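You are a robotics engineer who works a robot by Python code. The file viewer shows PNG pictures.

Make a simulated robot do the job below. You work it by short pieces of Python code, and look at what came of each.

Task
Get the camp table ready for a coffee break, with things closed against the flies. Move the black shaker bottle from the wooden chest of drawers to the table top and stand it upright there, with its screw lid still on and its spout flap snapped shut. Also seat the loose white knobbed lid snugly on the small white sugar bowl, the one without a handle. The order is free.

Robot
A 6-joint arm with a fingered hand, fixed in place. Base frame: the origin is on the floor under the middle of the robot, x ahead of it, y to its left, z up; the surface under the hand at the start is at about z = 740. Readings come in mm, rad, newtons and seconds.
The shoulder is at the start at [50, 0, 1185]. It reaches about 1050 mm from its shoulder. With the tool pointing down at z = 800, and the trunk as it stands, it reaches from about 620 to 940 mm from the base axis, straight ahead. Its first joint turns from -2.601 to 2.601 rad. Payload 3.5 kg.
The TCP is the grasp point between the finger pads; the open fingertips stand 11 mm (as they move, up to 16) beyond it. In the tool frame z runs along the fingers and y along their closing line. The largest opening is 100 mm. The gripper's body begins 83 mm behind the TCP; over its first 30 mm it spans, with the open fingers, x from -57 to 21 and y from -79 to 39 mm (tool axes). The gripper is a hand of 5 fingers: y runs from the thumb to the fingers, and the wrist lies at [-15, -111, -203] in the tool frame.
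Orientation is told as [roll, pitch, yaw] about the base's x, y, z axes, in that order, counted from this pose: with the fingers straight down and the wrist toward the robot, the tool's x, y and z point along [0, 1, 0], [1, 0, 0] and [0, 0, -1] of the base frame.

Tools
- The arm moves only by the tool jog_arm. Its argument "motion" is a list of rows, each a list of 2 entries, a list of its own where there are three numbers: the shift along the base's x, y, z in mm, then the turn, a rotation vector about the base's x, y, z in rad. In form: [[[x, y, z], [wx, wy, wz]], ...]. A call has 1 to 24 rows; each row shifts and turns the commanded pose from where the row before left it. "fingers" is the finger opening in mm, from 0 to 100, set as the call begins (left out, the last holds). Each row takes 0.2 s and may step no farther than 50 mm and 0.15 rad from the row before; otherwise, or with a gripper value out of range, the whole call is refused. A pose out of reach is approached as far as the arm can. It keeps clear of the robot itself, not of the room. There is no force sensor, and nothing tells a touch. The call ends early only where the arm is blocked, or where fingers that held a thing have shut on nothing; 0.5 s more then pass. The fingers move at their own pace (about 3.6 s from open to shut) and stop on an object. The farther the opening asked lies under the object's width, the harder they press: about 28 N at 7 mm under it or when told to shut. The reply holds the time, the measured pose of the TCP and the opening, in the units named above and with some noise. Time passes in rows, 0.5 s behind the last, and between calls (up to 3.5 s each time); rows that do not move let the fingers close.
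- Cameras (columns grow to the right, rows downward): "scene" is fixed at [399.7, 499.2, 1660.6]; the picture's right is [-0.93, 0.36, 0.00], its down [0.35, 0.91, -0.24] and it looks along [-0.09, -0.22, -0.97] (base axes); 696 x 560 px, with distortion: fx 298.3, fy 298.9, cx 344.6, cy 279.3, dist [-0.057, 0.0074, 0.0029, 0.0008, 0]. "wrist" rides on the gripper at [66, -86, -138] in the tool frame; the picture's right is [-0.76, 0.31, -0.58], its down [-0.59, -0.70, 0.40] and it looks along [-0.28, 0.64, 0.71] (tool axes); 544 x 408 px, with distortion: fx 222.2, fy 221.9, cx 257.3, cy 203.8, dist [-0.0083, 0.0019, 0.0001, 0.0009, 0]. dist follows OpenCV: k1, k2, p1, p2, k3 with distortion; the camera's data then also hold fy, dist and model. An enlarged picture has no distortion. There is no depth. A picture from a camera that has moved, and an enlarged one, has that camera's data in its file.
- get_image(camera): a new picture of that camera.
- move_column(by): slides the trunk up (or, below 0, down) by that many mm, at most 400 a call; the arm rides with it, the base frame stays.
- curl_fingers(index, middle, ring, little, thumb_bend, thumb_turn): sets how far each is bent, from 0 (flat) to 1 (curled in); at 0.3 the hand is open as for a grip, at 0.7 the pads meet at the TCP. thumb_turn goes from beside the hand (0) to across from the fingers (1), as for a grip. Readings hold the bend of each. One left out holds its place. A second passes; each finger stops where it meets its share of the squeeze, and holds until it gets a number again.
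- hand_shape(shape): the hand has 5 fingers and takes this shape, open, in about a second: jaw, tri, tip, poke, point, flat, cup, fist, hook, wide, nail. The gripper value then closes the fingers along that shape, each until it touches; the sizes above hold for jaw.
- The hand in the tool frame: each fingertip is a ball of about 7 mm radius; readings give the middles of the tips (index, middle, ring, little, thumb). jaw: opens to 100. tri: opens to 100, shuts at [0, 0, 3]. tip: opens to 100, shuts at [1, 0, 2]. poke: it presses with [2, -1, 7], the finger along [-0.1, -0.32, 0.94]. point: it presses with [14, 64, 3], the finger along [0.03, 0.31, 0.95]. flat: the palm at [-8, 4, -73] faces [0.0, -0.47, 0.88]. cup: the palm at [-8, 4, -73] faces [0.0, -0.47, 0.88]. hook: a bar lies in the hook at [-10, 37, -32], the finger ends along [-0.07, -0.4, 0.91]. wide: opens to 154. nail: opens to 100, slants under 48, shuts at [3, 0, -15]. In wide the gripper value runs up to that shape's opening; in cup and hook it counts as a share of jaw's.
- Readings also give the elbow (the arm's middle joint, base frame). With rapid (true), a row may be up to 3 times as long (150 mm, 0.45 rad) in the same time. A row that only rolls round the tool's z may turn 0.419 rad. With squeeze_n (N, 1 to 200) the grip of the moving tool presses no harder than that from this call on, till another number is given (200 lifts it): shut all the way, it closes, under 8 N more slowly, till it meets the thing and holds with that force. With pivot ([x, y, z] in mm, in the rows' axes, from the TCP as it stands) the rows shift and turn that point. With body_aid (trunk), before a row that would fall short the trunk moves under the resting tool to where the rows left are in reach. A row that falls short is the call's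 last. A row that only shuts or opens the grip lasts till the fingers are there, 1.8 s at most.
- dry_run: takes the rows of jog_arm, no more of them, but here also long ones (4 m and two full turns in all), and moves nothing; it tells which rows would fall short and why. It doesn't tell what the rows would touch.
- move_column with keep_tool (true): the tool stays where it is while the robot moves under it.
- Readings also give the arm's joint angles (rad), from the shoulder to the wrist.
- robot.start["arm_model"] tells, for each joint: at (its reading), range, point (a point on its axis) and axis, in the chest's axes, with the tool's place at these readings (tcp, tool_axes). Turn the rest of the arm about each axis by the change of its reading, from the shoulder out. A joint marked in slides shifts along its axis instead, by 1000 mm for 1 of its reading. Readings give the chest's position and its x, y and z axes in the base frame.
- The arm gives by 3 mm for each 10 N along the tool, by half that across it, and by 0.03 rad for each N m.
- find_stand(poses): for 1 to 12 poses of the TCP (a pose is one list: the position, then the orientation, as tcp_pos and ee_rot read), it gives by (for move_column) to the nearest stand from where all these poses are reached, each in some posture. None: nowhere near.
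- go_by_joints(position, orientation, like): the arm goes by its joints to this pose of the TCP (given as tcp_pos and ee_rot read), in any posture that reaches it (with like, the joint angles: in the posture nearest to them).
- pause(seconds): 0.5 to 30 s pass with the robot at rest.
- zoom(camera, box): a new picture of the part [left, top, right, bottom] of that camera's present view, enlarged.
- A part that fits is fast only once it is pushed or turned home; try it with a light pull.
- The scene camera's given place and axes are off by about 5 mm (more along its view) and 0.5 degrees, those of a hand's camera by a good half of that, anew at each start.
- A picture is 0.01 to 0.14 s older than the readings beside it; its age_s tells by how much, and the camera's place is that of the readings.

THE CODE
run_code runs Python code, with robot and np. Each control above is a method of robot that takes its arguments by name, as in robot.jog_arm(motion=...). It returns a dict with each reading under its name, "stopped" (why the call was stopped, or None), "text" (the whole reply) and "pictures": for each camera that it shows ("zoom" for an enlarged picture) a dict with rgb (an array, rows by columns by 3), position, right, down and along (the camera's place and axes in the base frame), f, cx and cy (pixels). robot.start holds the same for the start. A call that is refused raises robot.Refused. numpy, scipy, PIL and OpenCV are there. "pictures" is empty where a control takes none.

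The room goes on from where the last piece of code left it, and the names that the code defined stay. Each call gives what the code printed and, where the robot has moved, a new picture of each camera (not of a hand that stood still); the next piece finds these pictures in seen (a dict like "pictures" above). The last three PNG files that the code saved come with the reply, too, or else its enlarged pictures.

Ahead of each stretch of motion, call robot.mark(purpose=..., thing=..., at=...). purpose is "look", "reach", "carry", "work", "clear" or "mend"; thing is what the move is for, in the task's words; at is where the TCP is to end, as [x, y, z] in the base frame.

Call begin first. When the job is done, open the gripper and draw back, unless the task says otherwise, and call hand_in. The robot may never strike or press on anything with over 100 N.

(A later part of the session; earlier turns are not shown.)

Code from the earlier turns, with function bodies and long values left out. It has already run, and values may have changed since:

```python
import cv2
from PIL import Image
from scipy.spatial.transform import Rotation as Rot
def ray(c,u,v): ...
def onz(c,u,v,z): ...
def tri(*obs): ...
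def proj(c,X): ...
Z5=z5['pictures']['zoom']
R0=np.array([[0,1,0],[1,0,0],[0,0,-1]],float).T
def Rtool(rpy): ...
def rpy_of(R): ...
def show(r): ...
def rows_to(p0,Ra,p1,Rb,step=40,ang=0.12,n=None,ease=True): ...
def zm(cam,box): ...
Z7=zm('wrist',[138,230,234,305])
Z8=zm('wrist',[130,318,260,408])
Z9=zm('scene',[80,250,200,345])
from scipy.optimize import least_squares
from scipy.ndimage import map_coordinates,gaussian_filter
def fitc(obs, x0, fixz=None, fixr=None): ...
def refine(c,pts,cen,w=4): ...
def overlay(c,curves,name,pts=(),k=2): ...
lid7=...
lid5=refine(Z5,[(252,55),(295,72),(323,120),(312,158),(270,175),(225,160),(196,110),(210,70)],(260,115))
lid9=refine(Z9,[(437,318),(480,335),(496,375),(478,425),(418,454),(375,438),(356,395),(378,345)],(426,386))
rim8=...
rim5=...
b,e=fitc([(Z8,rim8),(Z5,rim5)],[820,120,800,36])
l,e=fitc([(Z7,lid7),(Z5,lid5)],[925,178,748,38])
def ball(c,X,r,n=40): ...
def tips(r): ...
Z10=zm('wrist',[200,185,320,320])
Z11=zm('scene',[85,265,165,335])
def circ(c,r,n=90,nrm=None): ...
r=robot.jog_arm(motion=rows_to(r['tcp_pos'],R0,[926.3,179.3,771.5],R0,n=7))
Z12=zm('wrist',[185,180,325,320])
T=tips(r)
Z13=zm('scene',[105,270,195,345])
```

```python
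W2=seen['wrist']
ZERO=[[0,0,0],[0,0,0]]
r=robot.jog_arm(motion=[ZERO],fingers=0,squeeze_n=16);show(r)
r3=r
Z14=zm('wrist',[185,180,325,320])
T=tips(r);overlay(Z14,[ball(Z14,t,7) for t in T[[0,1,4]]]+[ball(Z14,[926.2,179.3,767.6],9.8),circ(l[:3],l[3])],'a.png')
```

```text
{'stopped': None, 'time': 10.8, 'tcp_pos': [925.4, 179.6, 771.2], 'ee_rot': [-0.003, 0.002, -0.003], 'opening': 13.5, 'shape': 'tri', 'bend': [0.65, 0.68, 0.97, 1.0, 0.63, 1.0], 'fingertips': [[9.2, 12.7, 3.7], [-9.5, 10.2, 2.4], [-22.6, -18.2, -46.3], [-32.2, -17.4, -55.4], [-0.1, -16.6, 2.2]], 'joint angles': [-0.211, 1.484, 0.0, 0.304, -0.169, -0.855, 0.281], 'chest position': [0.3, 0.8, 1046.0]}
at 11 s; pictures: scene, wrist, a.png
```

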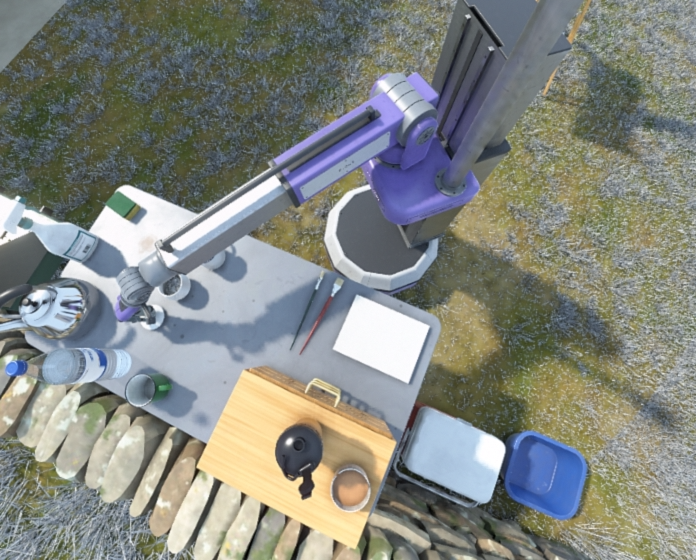

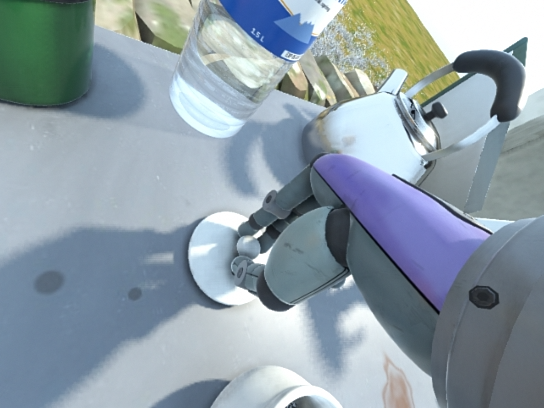

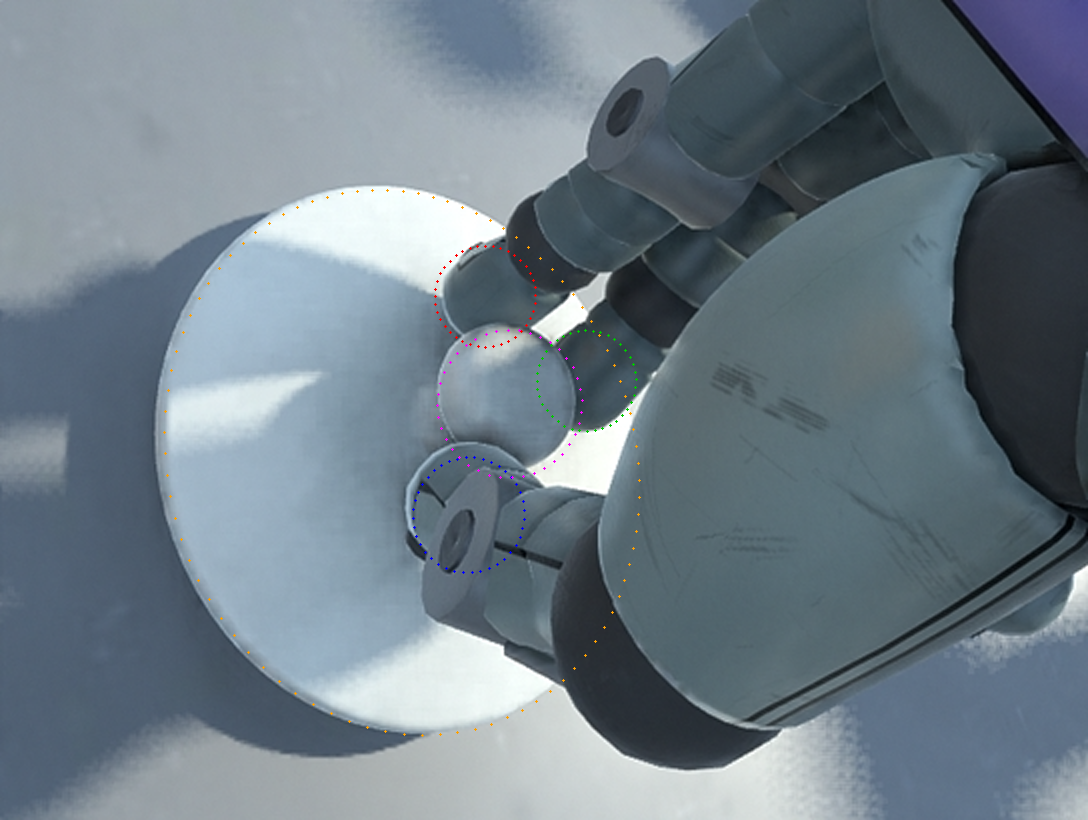

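```python
from scipy.interpolate import CubicSpline
from scipy.spatial.transform import Slerp
from math import comb
def bez(P,t):
    P=np.array(P,float);n=len(P)-1
    return sum(np.outer(comb(n,i)*t**i*(1-t)**(n-i),P[i]) for i in range(n+1))
def rows_from(P,Rs=None):
    out=[]
    for i in range(1,len(P)):
        w=np.zeros(3) if Rs is None else Rot.from_matrix(Rs[i]@Rs[i-1].T).as_rotvec()
        out.append([(P[i]-P[i-1]).tolist(),w.tolist()])
    return out
def ease(n):
    t=np.linspace(0,1,n+1);return 3*t**2-2*t**3
p=np.array([925.4,179.55,771.05]);goal=np.array([819.6,121.7,853])
P=bez([p,p+[0,0,80],p+[0,0,115],goal+[15,8,22],goal],ease(14));print(P)
robot.mark(purpose='carry',thing='white knobbed lid',at=goal.tolist())
r=robot.jog_arm(motion=rows_from(P));show(r)
r4=r
Z15=zm('wrist',[160,180,320,330])
Z16=zm('scene',[125,245,215,320])
```

```text
[[925.4   179.55  771.05 ]
 [925.399 179.549 775.657]
 [925.341 179.517 787.947]
 [924.852 179.249 805.07 ]
 [922.968 178.215 823.901]
 [918.259 175.631 841.552]
 [909.432 170.789 855.783]
 [896.087 163.472 865.284]
 [879.214 154.225 869.765]
 [861.096 144.306 869.854]
 [844.575 135.274 866.826]
 [831.978 128.403 862.251]
 [824.208 124.182 857.65 ]
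 [820.569 122.219 854.268]
 [819.6   121.7   853.   ]]
{'stopped': None, 'time': 14.1, 'tcp_pos': [819.1, 119.2, 854.5], 'ee_rot': [-0.003, 0.002, -0.003], 'opening': 11.5, 'shape': 'tri', 'bend': [0.65, 0.69, 1.0, 1.0, 0.64, 1.0], 'fingertips': [[9.2, 12.7, 3.7], [-8.9, 9.4, 3.9], [-23.6, -18.7, -54.9], [-31.5, -16.7, -63.0], [1.7, -16.0, 1.8]], 'joint angles': [-0.159, 1.59, 0.0, 0.185, -0.117, -0.955, 0.195], 'chest position': [0.1, 0.7, 1046.0]}
at 14 s; pictures: scene, wrist, 032_zoom.png, 033_zoom.png
```

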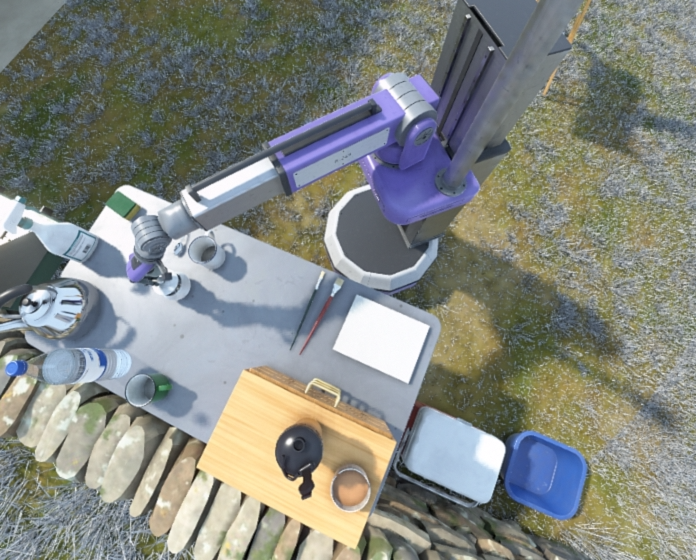

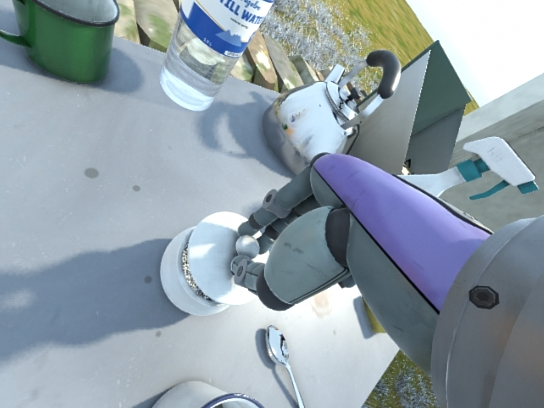

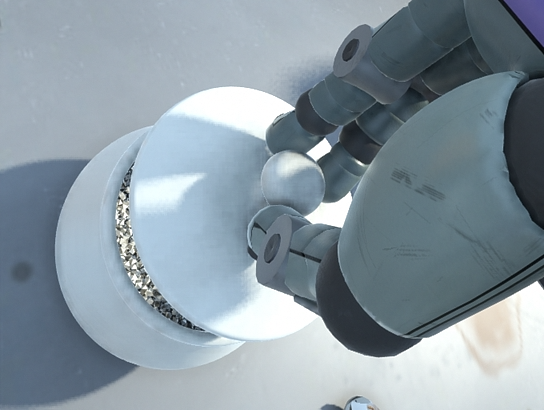

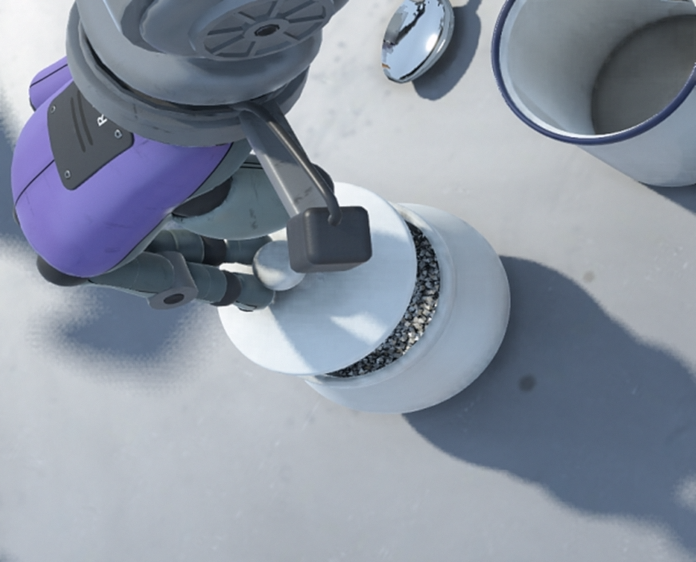

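```python
W4=seen['wrist']
print(W4['position'],Z15['position'],Z14['position'],Z12['position'],Z7['position'])
def edgefit(c,X,w=5,mask=None,sig=0.8,sign=0):
    U=proj(c,X);g=gaussian_filter(c['rgb'].astype(float).mean(2),sig);out=[]
    Tn=np.roll(U,-1,0)-np.roll(U,1,0);N=np.c_[Tn[:,1],-Tn[:,0]];N/=np.linalg.norm(N,axis=1)[:,None]
    if np.mean(((U-U.mean(0))*N).sum(1))<0:N=-N
    H,Wd=g.shape
    for p,n in zip(U,N):
        if not(w<p[0]<Wd-w and w<p[1]<H-w) or (mask and not mask(*p)):continue
        s=np.arange(-w,w+.01,.25);v=np.gradient(map_coordinates(g,[p[1]+s*n[1],p[0]+s*n[0]],order=1))
        k=np.argmax(abs(v) if sign==0 else sign*v);out.append(p+s[k]*n)
    return out
dcam=Z15['position']-Z14['position']
e14=edgefit(Z14,circ(l[:3],l[3]),6,lambda u,v:u<225)
l14=fitc([(Z14,e14)],l,fixz=l[2],fixr=l[3]);print('lid at grasp',l14, fitc([(Z14,e14)],l,fixr=l[3]))
e12=edgefit(Z12,circ(l[:3],l[3]),4,lambda u,v:u<180 or (v<100 and u<235) or (u>295 and 160<v<210))
print('lid before',fitc([(Z12,e12)],l,fixz=l[2],fixr=l[3]),fitc([(Z12,e12),(Z7,lid7)],l))
lc=l14[0][:3]+dcam
e15=edgefit(Z15,circ(lc,l[3]),4,lambda u,v:u<265 or (v>325 and u<305))
l15=fitc([(Z15,e15)],np.r_[lc,l[3]],fixz=lc[2],fixr=l[3]);print('lid now',lc,l15,fitc([(Z15,e15)],np.r_[lc,l[3]],fixr=l[3]))
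print('knob',onz(Z15,293,183,lc[2]+22.2),onz(Z14,253.5,198,l[2]+22.2),onz(Z12,256.5,199,l[2]+22.2))
in8=[(325,161),(290,170),(262,187),(235,210),(210,241),(185,278),(165,318),(150,355),(138,400)]
in15=[(131,166),(122,186),(116,212),(117,240),(123,267),(136,291),(153,309),(175,323),(196,330)]
in5=[(241,235),(231,252),(228,270),(232,293),(245,315),(265,332),(290,340)]
bi=fitc([(Z8,in8),(Z15,in15),(Z5,in5)],[820,122,803,35]);print('inner',bi)
print(fitc([(Z15,in15)],bi[0],fixz=bi[0][2],fixr=bi[0][3]))
bi=bi[0]
overlay(Z15,[circ(l15[0][:3],l[3]),circ(bi[:3],bi[3]),circ([bi[0],bi[1],bi[2]-1],39.3),circ([bi[0],bi[1],770],46.5)],'a.png',e15+in15)
overlay(Z8,[circ(bi[:3],bi[3]),circ([bi[0],bi[1],bi[2]-1],39.3)],'b.png',in8)
overlay(Z16,[circ(l15[0][:3],l[3]),circ(bi[:3],bi[3])],'c.png')
```

```text
[733.6 187.6 994.2] [733.6 187.6 994.2] [841.  245.4 910.8] [841.2 245.4 910.6] [ 830.8  238.1 1019.4]
lid at grasp (array([925.998, 180.631, 745.73 ,  39.683]), 0.2444487059558387) (array([925.749, 180.705, 746.366,  39.683]), 0.23101283455597899)
lid before (array([926.628, 179.625, 745.73 ,  39.683]), 0.4024791072233542) (array([925.186, 180.278, 748.522,  39.455]), 0.1830139324570639)
lid now [818.598 122.831 829.13 ] (array([818.423, 123.293, 829.13 ,  39.683]), 0.3340000109130364) (array([818.405, 123.301, 829.183,  39.683]), 0.33390130671559987)
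knob [819.561 122.865 851.33 ] [926.637 180.081 767.93 ] [926.812 179.251 767.93 ]
inner (array([819.116, 121.63 , 802.556,  35.15 ]), 0.6847679838753964)
(array([818.776, 122.358, 802.556,  35.15 ]), 0.1338197464912307)
at 14 s; pictures: a.png, b.png, c.png
```

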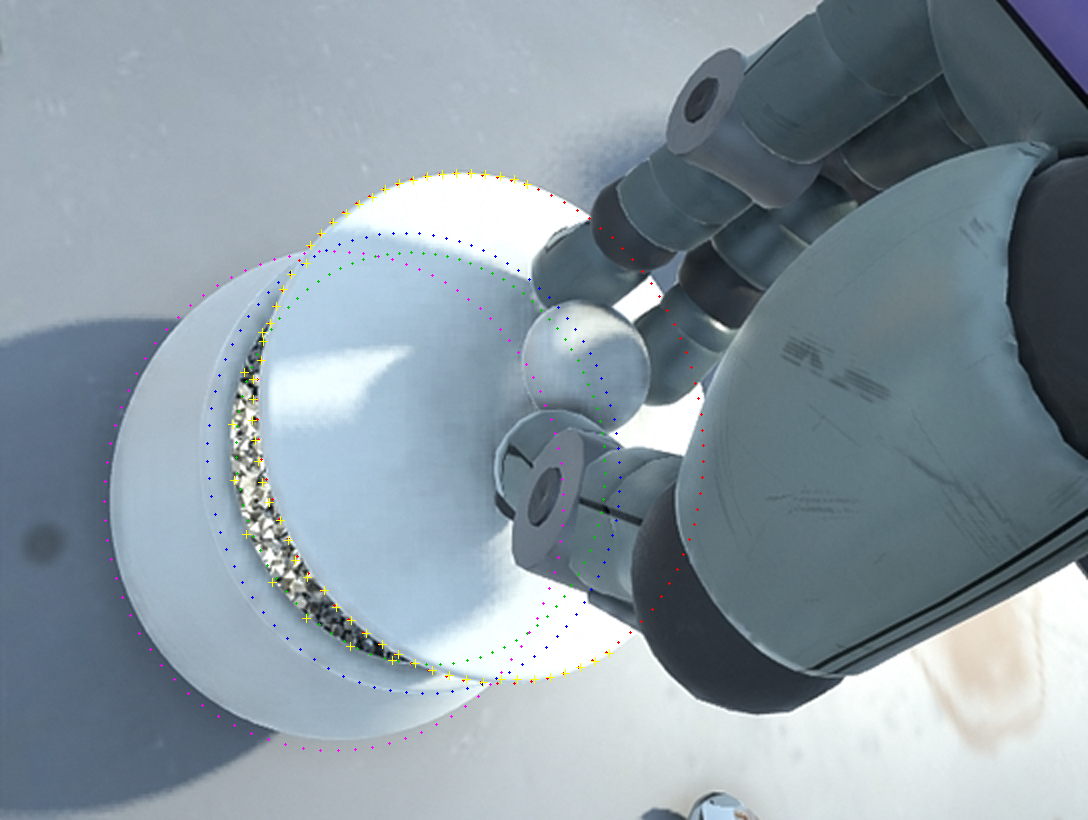

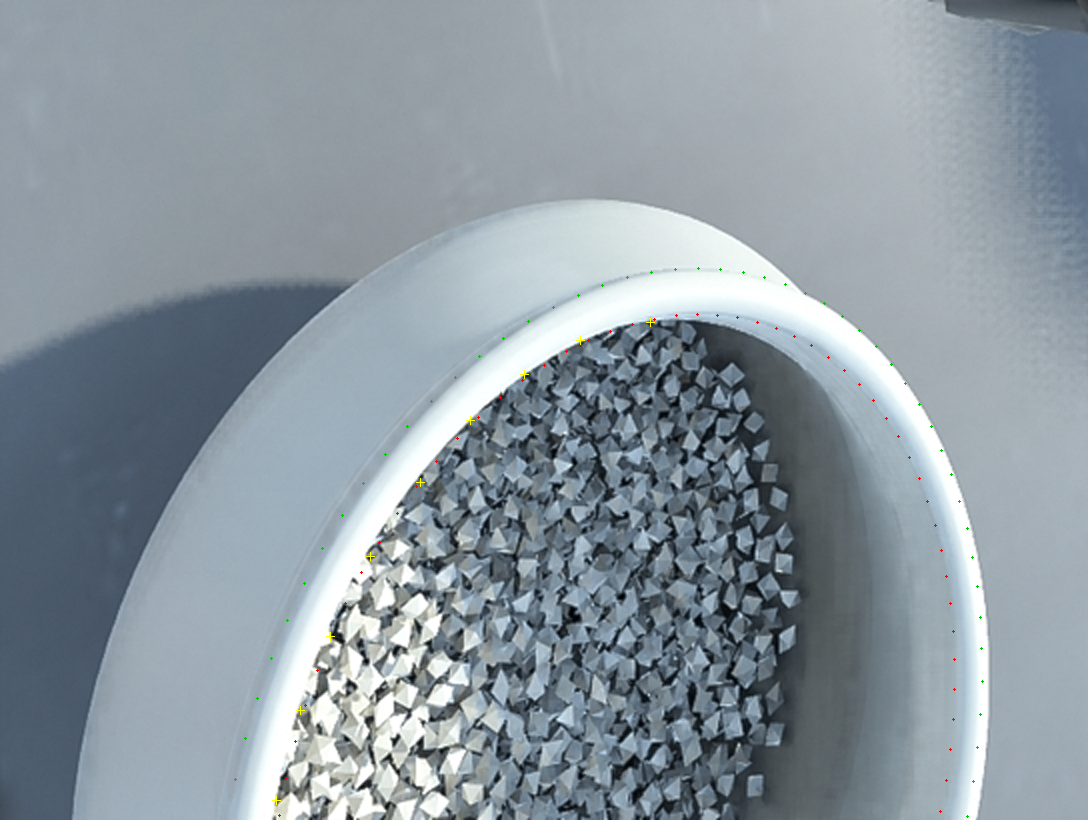

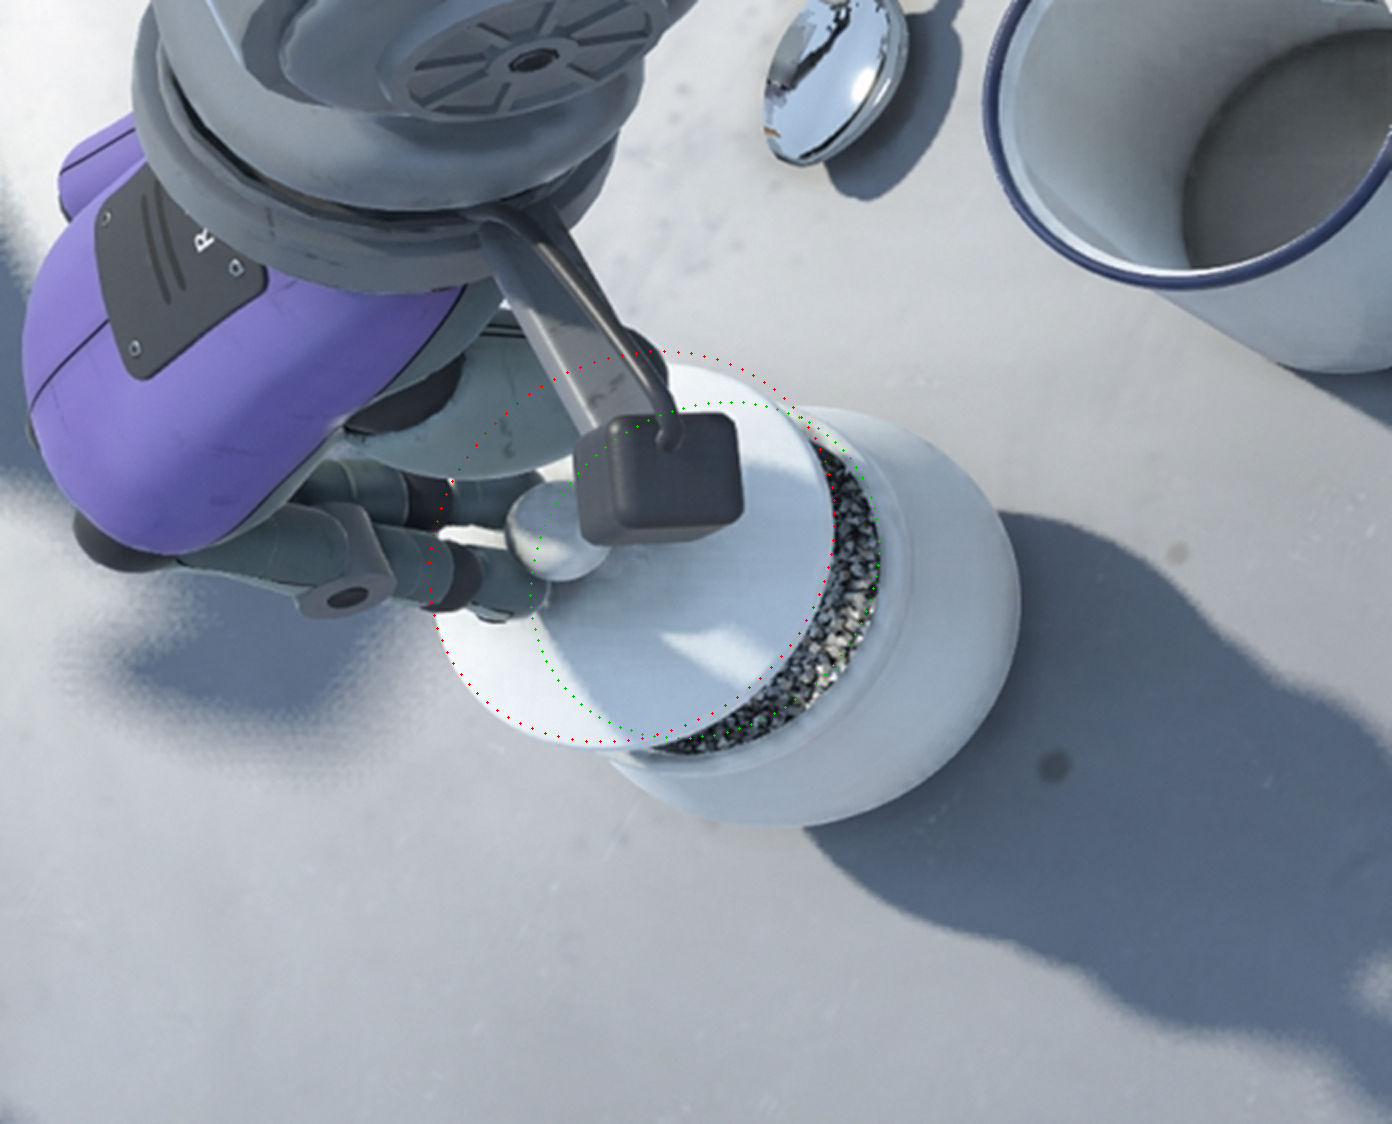

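```python
robot.mark(purpose='carry',thing='white knobbed lid',at=[819.2,120.8,838])
s=np.diff(ease(4))
r=robot.jog_arm(motion=[[(np.array([0.5,-0.8,-15])*x).tolist(),[0,-0.035*x,0]] for x in s],pivot=[0,0,-26]);show(r)
Z17=zm('wrist',[160,180,320,330])
Z18=zm('scene',[125,245,215,320])
def camR(c): return np.array([c['right'],c['down'],c['along']]).T
def carry(X,ca,cb): return cb['position']+camR(cb)@np.linalg.solve(camR(ca),np.array(X)-ca['position'])
lc=carry(l15[0][:3],Z15,Z17);print(lc)
e17=edgefit(Z17,circ(lc,l[3]),4,lambda u,v:u<265 or (v>325 and u<305))
l17=fitc([(Z17,e17)],np.r_[lc,l[3]],fixz=lc[2],fixr=l[3]);print(l17)
overlay(Z17,[circ(l17[0][:3],l[3]),circ([818.8,122.4,802.5],bi[3]),circ([818.8,122.4,801.5],39.3)],'a.png')
```

```text
{'stopped': None, 'time': 15.4, 'tcp_pos': [818.6, 119.8, 838.5], 'ee_rot': [-0.002, -0.037, -0.001], 'opening': 10.0, 'shape': 'tri', 'bend': [0.65, 0.69, 1.0, 1.0, 0.64, 1.0], 'fingertips': [[8.9, 11.6, 3.1], [-8.9, 9.4, 3.9], [-23.6, -18.7, -54.9], [-31.5, -16.7, -63.0], [0.3, -16.4, 3.5]], 'joint angles': [-0.159, 1.56, 0.0, 0.178, -0.129, -0.888, 0.204], 'chest position': [0.1, 0.7, 1046.0]}
[817.199 121.975 810.892]
(array([816.99 , 121.859, 810.892,  39.683]), 0.4637916308281)
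at 15 s; pictures: scene, wrist, a.png
```

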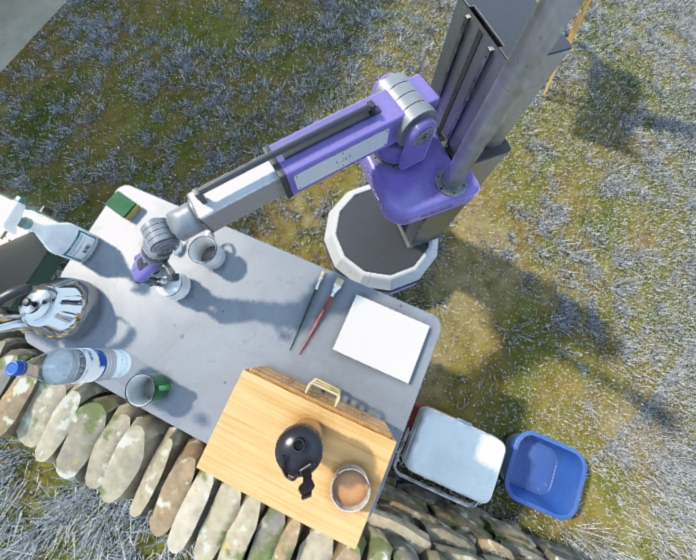

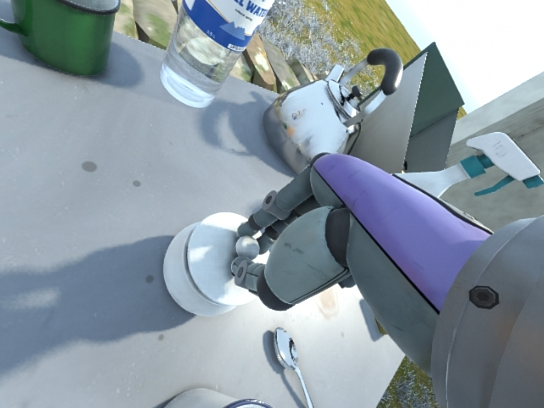

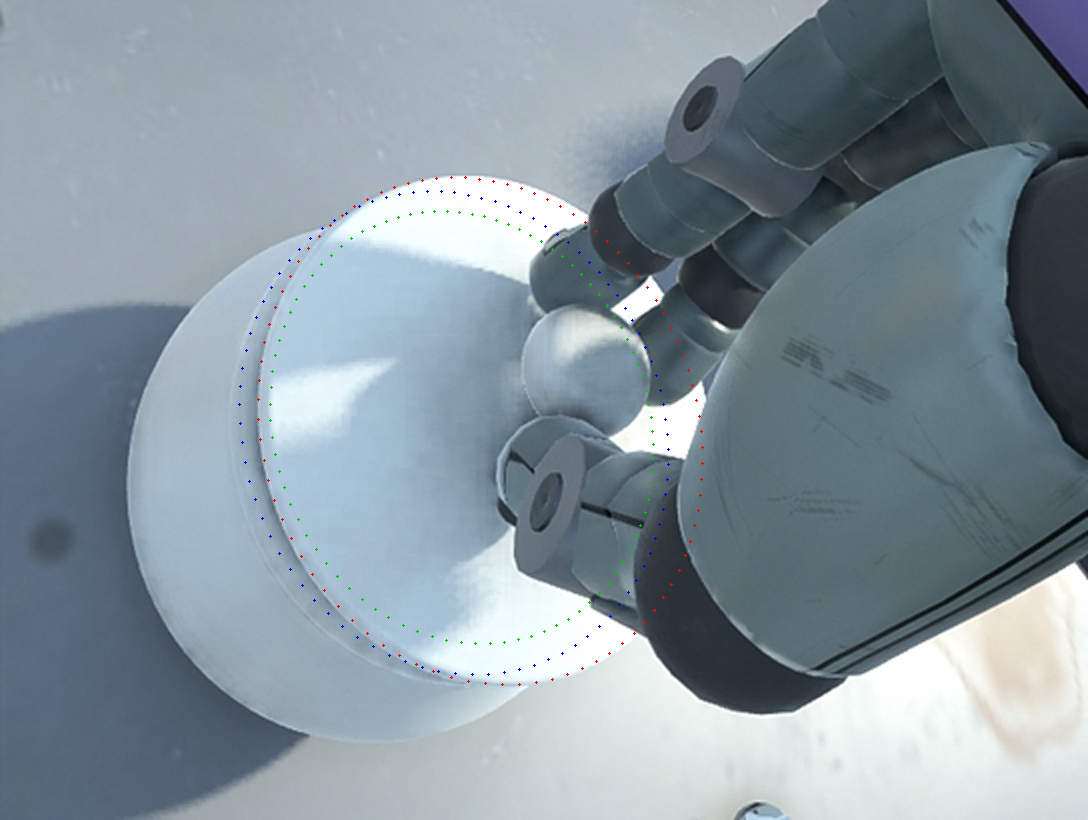

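```python
m=lambda u,v:(u<140 and v>125) or (v>345 and u<235)
eb15=edgefit(Z15,circ([819.1,121.6,770],45.8),6,m);b15=fitc([(Z15,eb15)],[819,122,770,46],fixz=770);print(b15)
eb17=edgefit(Z17,circ([818.1,121.6,770],45.8),6,m);b17=fitc([(Z17,eb17)],[819,122,770,46],fixz=770,fixr=b15[0][3]);print(b17)
for dz in (0,1,2):
    print(dz,'belly',fitc([(Z17,eb17)],[819,122,770,46],fixz=770-dz,fixr=b15[0][3])[0]-b15[0])
print('knob',onz(Z17,293,185.5,lc[2]+22.2))
# scene camera
in16=[(412,225),(428,243),(438,270),(439,295),(432,320),(416,345),(395,362),(370,373),(345,378)]
bs=fitc([(Z16,in16)],[820,122,802.5,35],fixz=802.5,fixr=35.15);print('scene bowl',bs)
for zl in (811,812,813):
    e18=edgefit(Z18,circ([820,125,zl],39.7),5,lambda u,v:(v>320) or (u>385));print(zl,fitc([(Z18,e18)],[820,122,zl,39.7],fixz=zl,fixr=39.68))
print('lid on table, scene',fitc([(Z9,lid9)],l,fixz=l[2],fixr=l[3]))
overlay(Z18,[circ([bs[0][0],bs[0][1],812.5],39.7)],'a.png')
```

```text
(array([819.578, 121.758, 770.   ,  45.643]), 0.2478856807490648)
(array([817.801, 121.882, 770.   ,  45.643]), 0.40877748728812613)
0 belly [-1.776  0.124  0.     0.   ]
1 belly [-1.559 -0.022 -1.     0.   ]
2 belly [-1.342 -0.169 -2.     0.   ]
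knob [816.882 121.181 833.092]
scene bowl (array([819.78 , 125.793, 802.5  ,  35.15 ]), 0.2728095610112535)
811 (array([819.347, 124.247, 811.   ,  39.68 ]), 0.8948605649674467)
812 (array([818.916, 124.619, 812.   ,  39.68 ]), 0.9869266028216964)
813 (array([818.552, 125.045, 813.   ,  39.68 ]), 1.078360841129389)
lid on table, scene (array([926.082, 182.787, 745.73 ,  39.683]), 0.2772224222689348)
at 15 s; pictures: a.png
```

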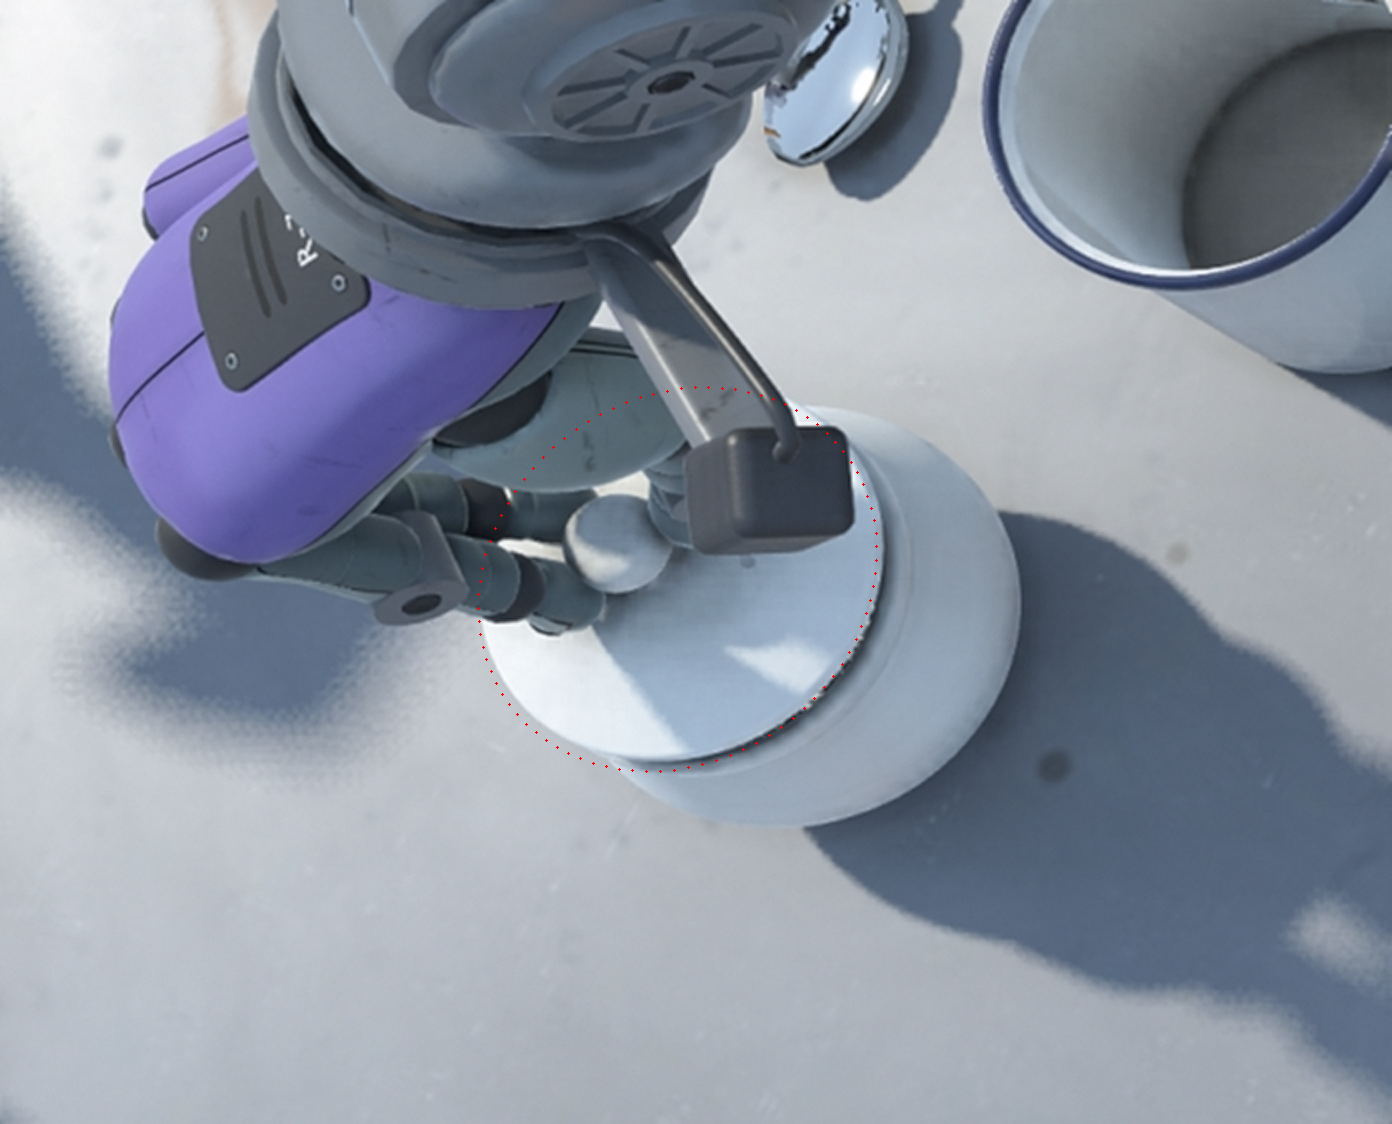

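```python
robot.mark(purpose='work',thing='white knobbed lid',at=[819.2,120.4,826])
rows=[[[0.6,0.6,-1],[0,0,0]]]+[[[0,0,-2],[0,0,0]]]*5+[[[0,0,-1.5],[0,0,0]]]
r=robot.jog_arm(motion=rows);show(r)
Z19=zm('wrist',[160,180,320,330])
Z20=zm('scene',[125,245,215,320])
overlay(Z20,[circ([bs[0][0],bs[0][1],804],39.7)],'b.png')
overlay(Z19,[circ([818,122.2,804],39.7),circ([818,122,770],45.6)],'a.png')
```

```text
{'stopped': None, 'time': 17.2, 'tcp_pos': [820.1, 121.6, 829.8], 'ee_rot': [0.002, -0.036, 0.003], 'opening': 10.5, 'shape': 'tri', 'bend': [0.65, 0.69, 1.0, 1.0, 0.64, 1.0], 'fingertips': [[9.8, 12.6, 2.8], [-8.5, 7.9, 3.2], [-23.6, -18.7, -54.9], [-31.5, -16.7, -63.0], [-1.0, -15.3, 1.6]], 'joint angles': [-0.161, 1.545, 0.0, 0.18, -0.131, -0.873, 0.208], 'chest position': [-0.1, 0.7, 1045.6]}
at 17 s; pictures: scene, wrist, b.png, a.png
```

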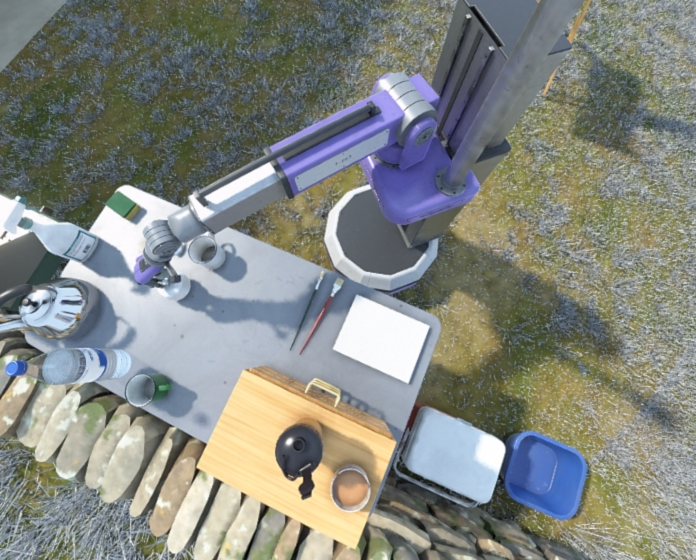

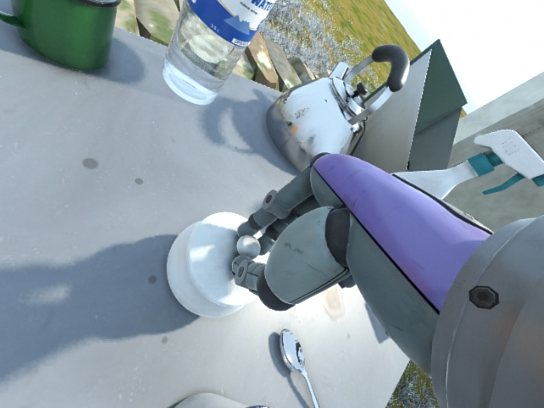

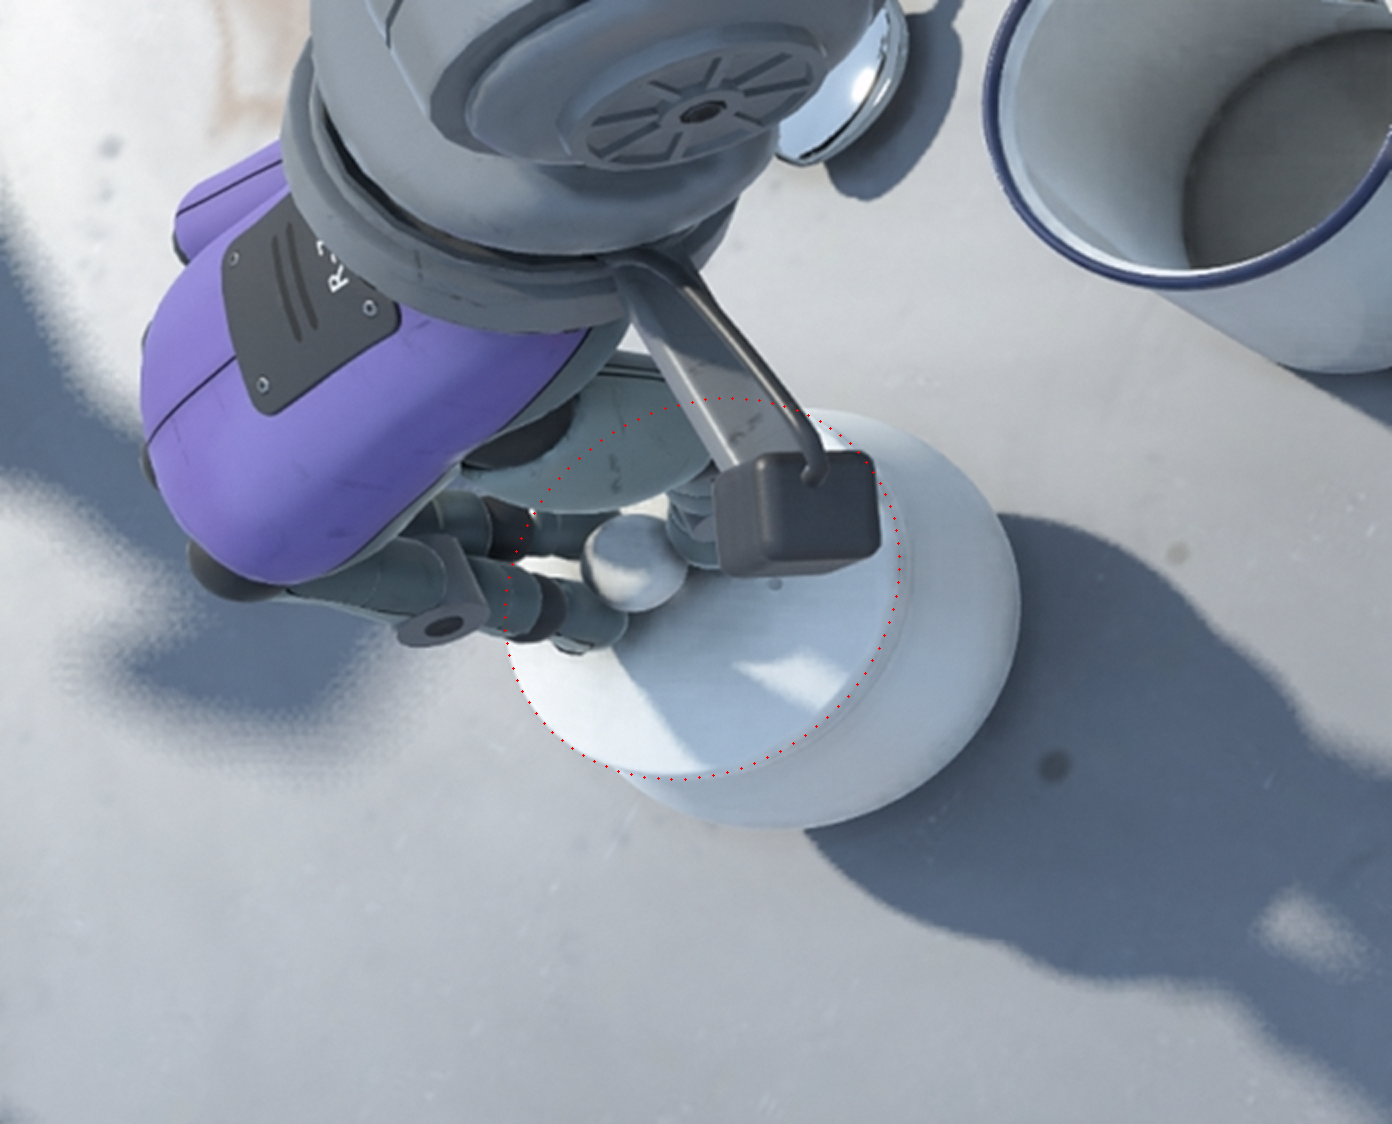

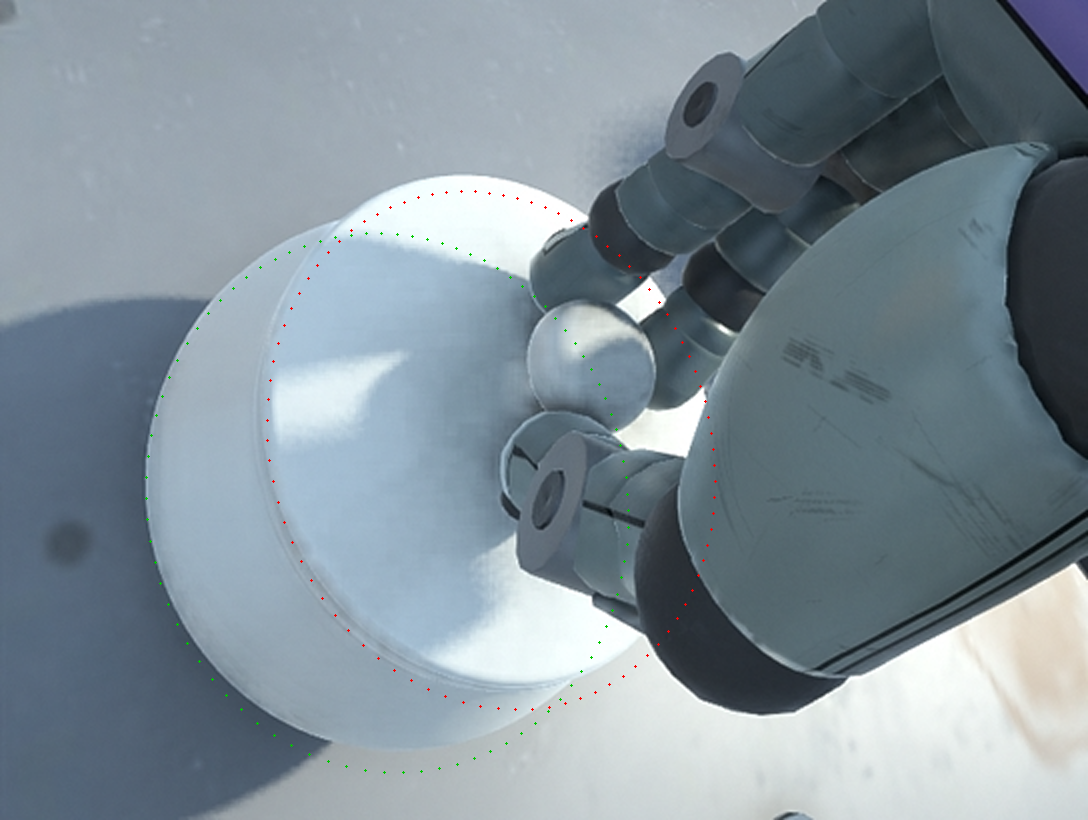

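```python
def enh(c,name,k=2,box=None,clip=4):
    im=c['rgb'] if box is None else c['rgb'][box[1]:box[3],box[0]:box[2]]
    lab=cv2.cvtColor(np.ascontiguousarray(im),cv2.COLOR_RGB2LAB);lab[...,0]=cv2.createCLAHE(clip,(4,4)).apply(lab[...,0])
    o=cv2.resize(cv2.cvtColor(lab,cv2.COLOR_LAB2RGB),None,fx=k,fy=k,interpolation=cv2.INTER_CUBIC)
    if name: Image.fromarray(o).save(name)
    return o
Za=zm('wrist',[165,235,265,320])
robot.mark(purpose='work',thing='white knobbed lid',at=[819.5,121,828])
r=robot.jog_arm(motion=[[[0,0,-1.4],[0,0,0]]]*3);show(r)
Zb=zm('wrist',[165,235,265,320])
Z21=zm('wrist',[160,180,320,330])
Z22=zm('scene',[125,245,215,320])
Image.fromarray(np.hstack([enh(Za,None,1.4),enh(Zb,None,1.4)])).save('a.png')
Image.fromarray(np.hstack([enh(Z20,None,2.4,[230,180,530,430]),enh(Z22,None,2.4,[230,180,530,430])])).save('b.png')
Image.fromarray(np.hstack([enh(Z19,None,1.4),enh(Z21,None,1.4)])).save('c.png')
```

```text
{'stopped': None, 'time': 18.0, 'tcp_pos': [818.9, 120.5, 829.0], 'ee_rot': [0.001, -0.039, 0.003], 'opening': 9.6, 'shape': 'tri', 'bend': [0.66, 0.7, 1.0, 1.0, 0.64, 1.0], 'fingertips': [[9.5, 12.1, 2.9], [-8.8, 7.2, 2.2], [-23.6, -18.7, -54.9], [-31.5, -16.7, -63.0], [-1.0, -15.3, 1.6]], 'joint angles': [-0.161, 1.543, 0.0, 0.18, -0.131, -0.869, 0.209], 'chest position': [-0.4, 0.6, 1045.7]}
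at 18 s; pictures: scene, wrist, a.png, b.png, c.png
```

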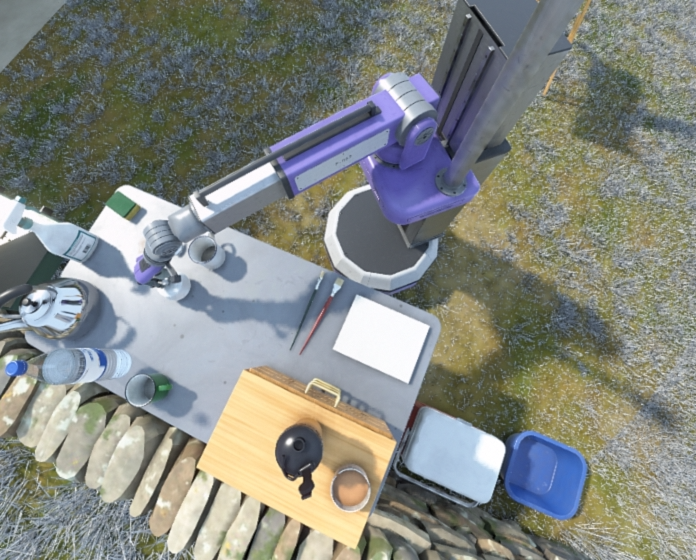

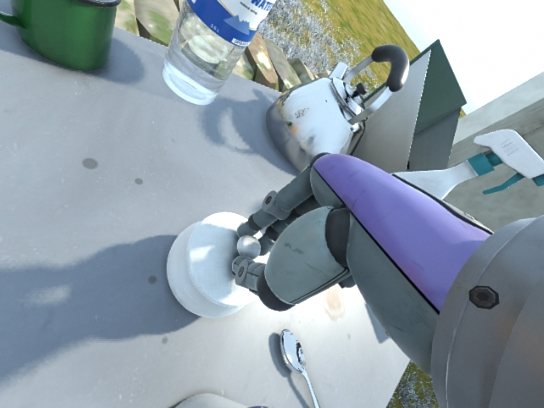

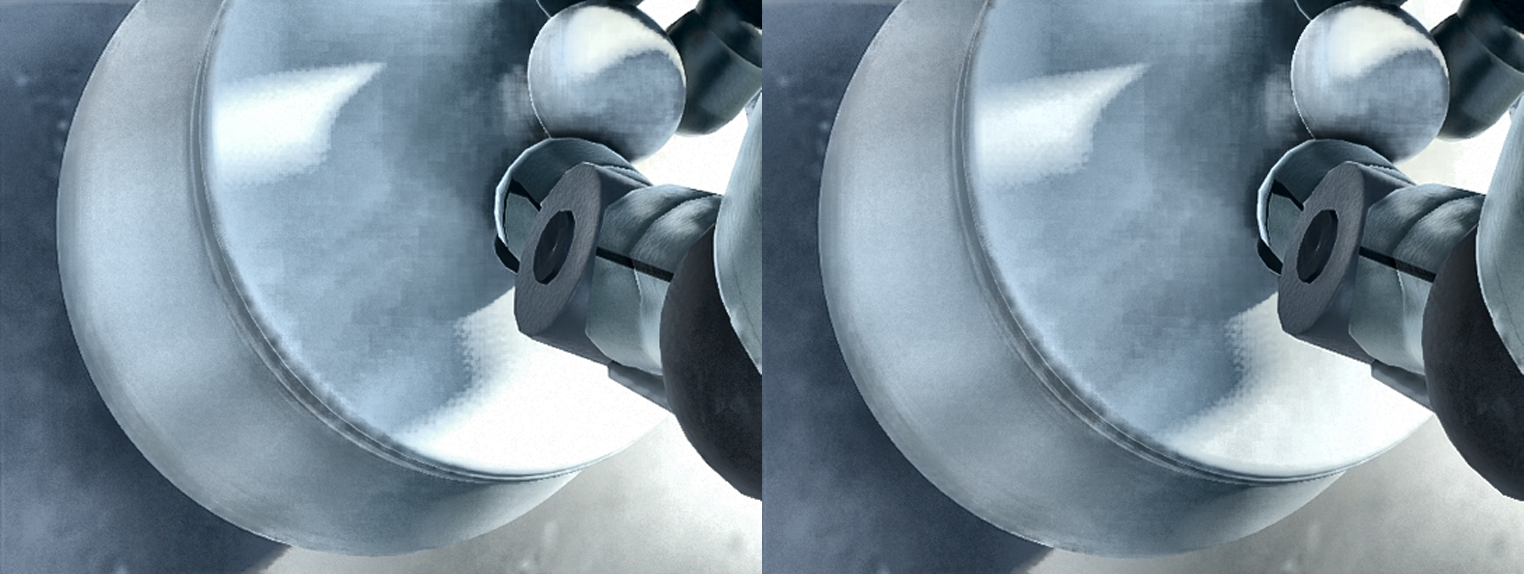

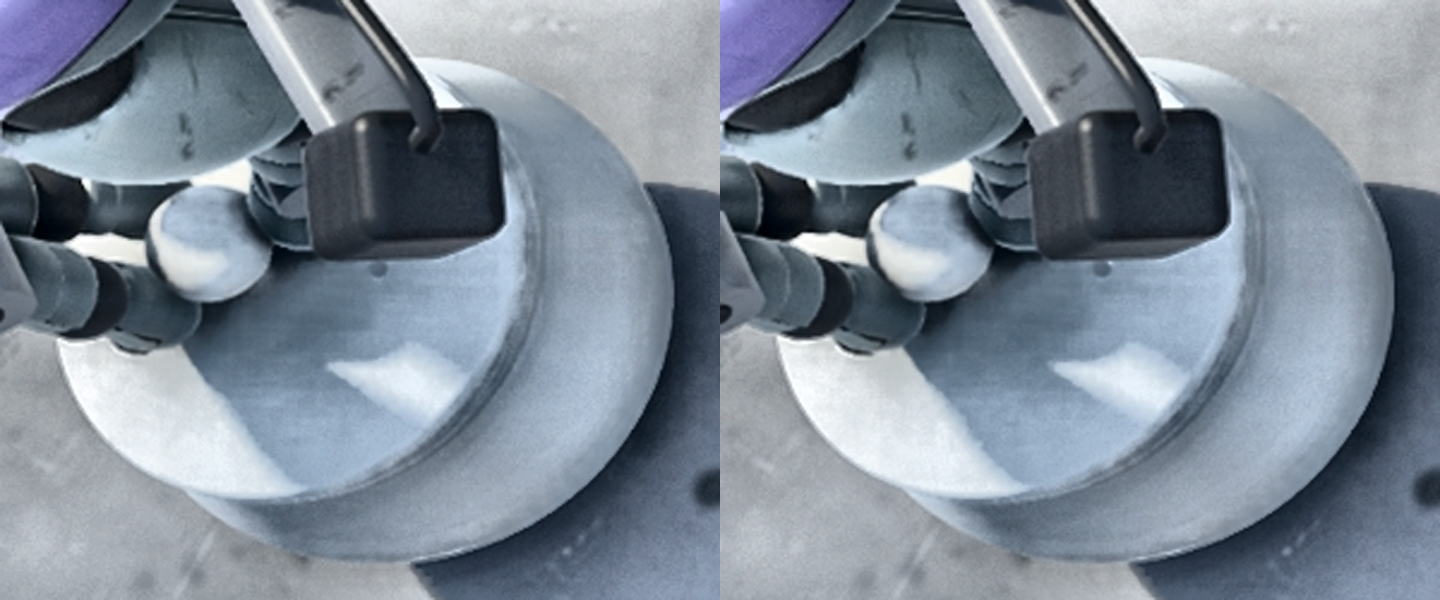

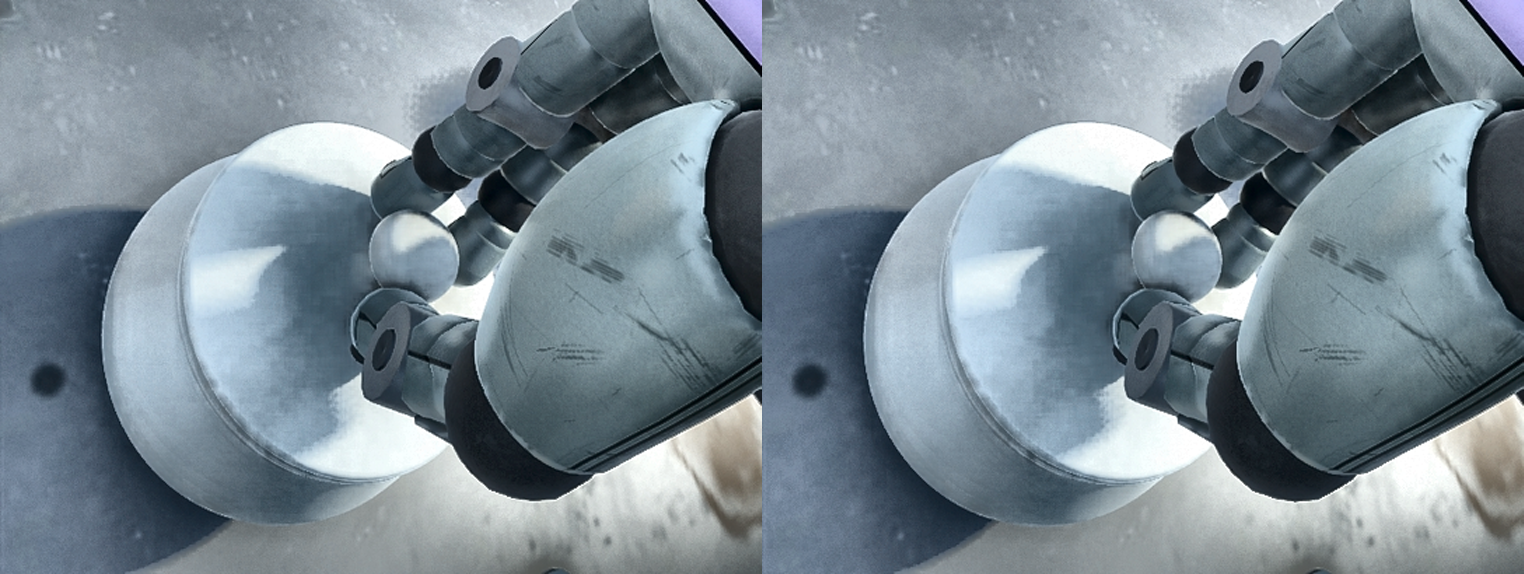

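```python
robot.mark(purpose='work',thing='white knobbed lid',at=[819.3,120.6,833])
r=robot.jog_arm(motion=[[[0,0,3],[0,0,0]]]*2+[[[0,0,1.8],[0,0,0]]]*3);show(r)
Zc=zm('wrist',[165,235,265,320])
Z23=zm('scene',[125,245,215,320])
Image.fromarray(np.hstack([enh(Zb,None,1.4),enh(Zc,None,1.4)])).save('a.png')
Image.fromarray(np.hstack([enh(Z22,None,2.4,[230,180,530,430]),enh(Z23,None,2.4,[230,180,530,430])])).save('b.png')
for Z in (Z22,Z23):
    e=edgefit(Z,circ([820,125.8,770],45.6),6,lambda u,v:u>460 or v>398,sign=-1);print(fitc([(Z,e)],[820,125,770,45.6],fixz=770,fixr=45.6))
```

```text
{'stopped': None, 'time': 19.1, 'tcp_pos': [819.4, 120.3, 831.8], 'ee_rot': [-0.002, -0.035, 0.0], 'opening': 10.2, 'shape': 'tri', 'bend': [0.66, 0.7, 1.0, 1.0, 0.63, 1.0], 'fingertips': [[9.5, 12.1, 2.9], [-8.8, 7.2, 2.2], [-23.6, -18.7, -54.9], [-31.5, -16.7, -63.0], [1.0, -16.1, 1.9]], 'joint angles': [-0.161, 1.552, 0.0, 0.178, -0.131, -0.88, 0.208], 'chest position': [1.5, 0.9, 1046.6]}
(array([819.015, 126.127, 770.   ,  45.6  ]), 1.2900454667521897)
(array([818.883, 126.254, 770.   ,  45.6  ]), 1.2024895717750814)
at 19 s; pictures: scene, wrist, a.png, b.png
```

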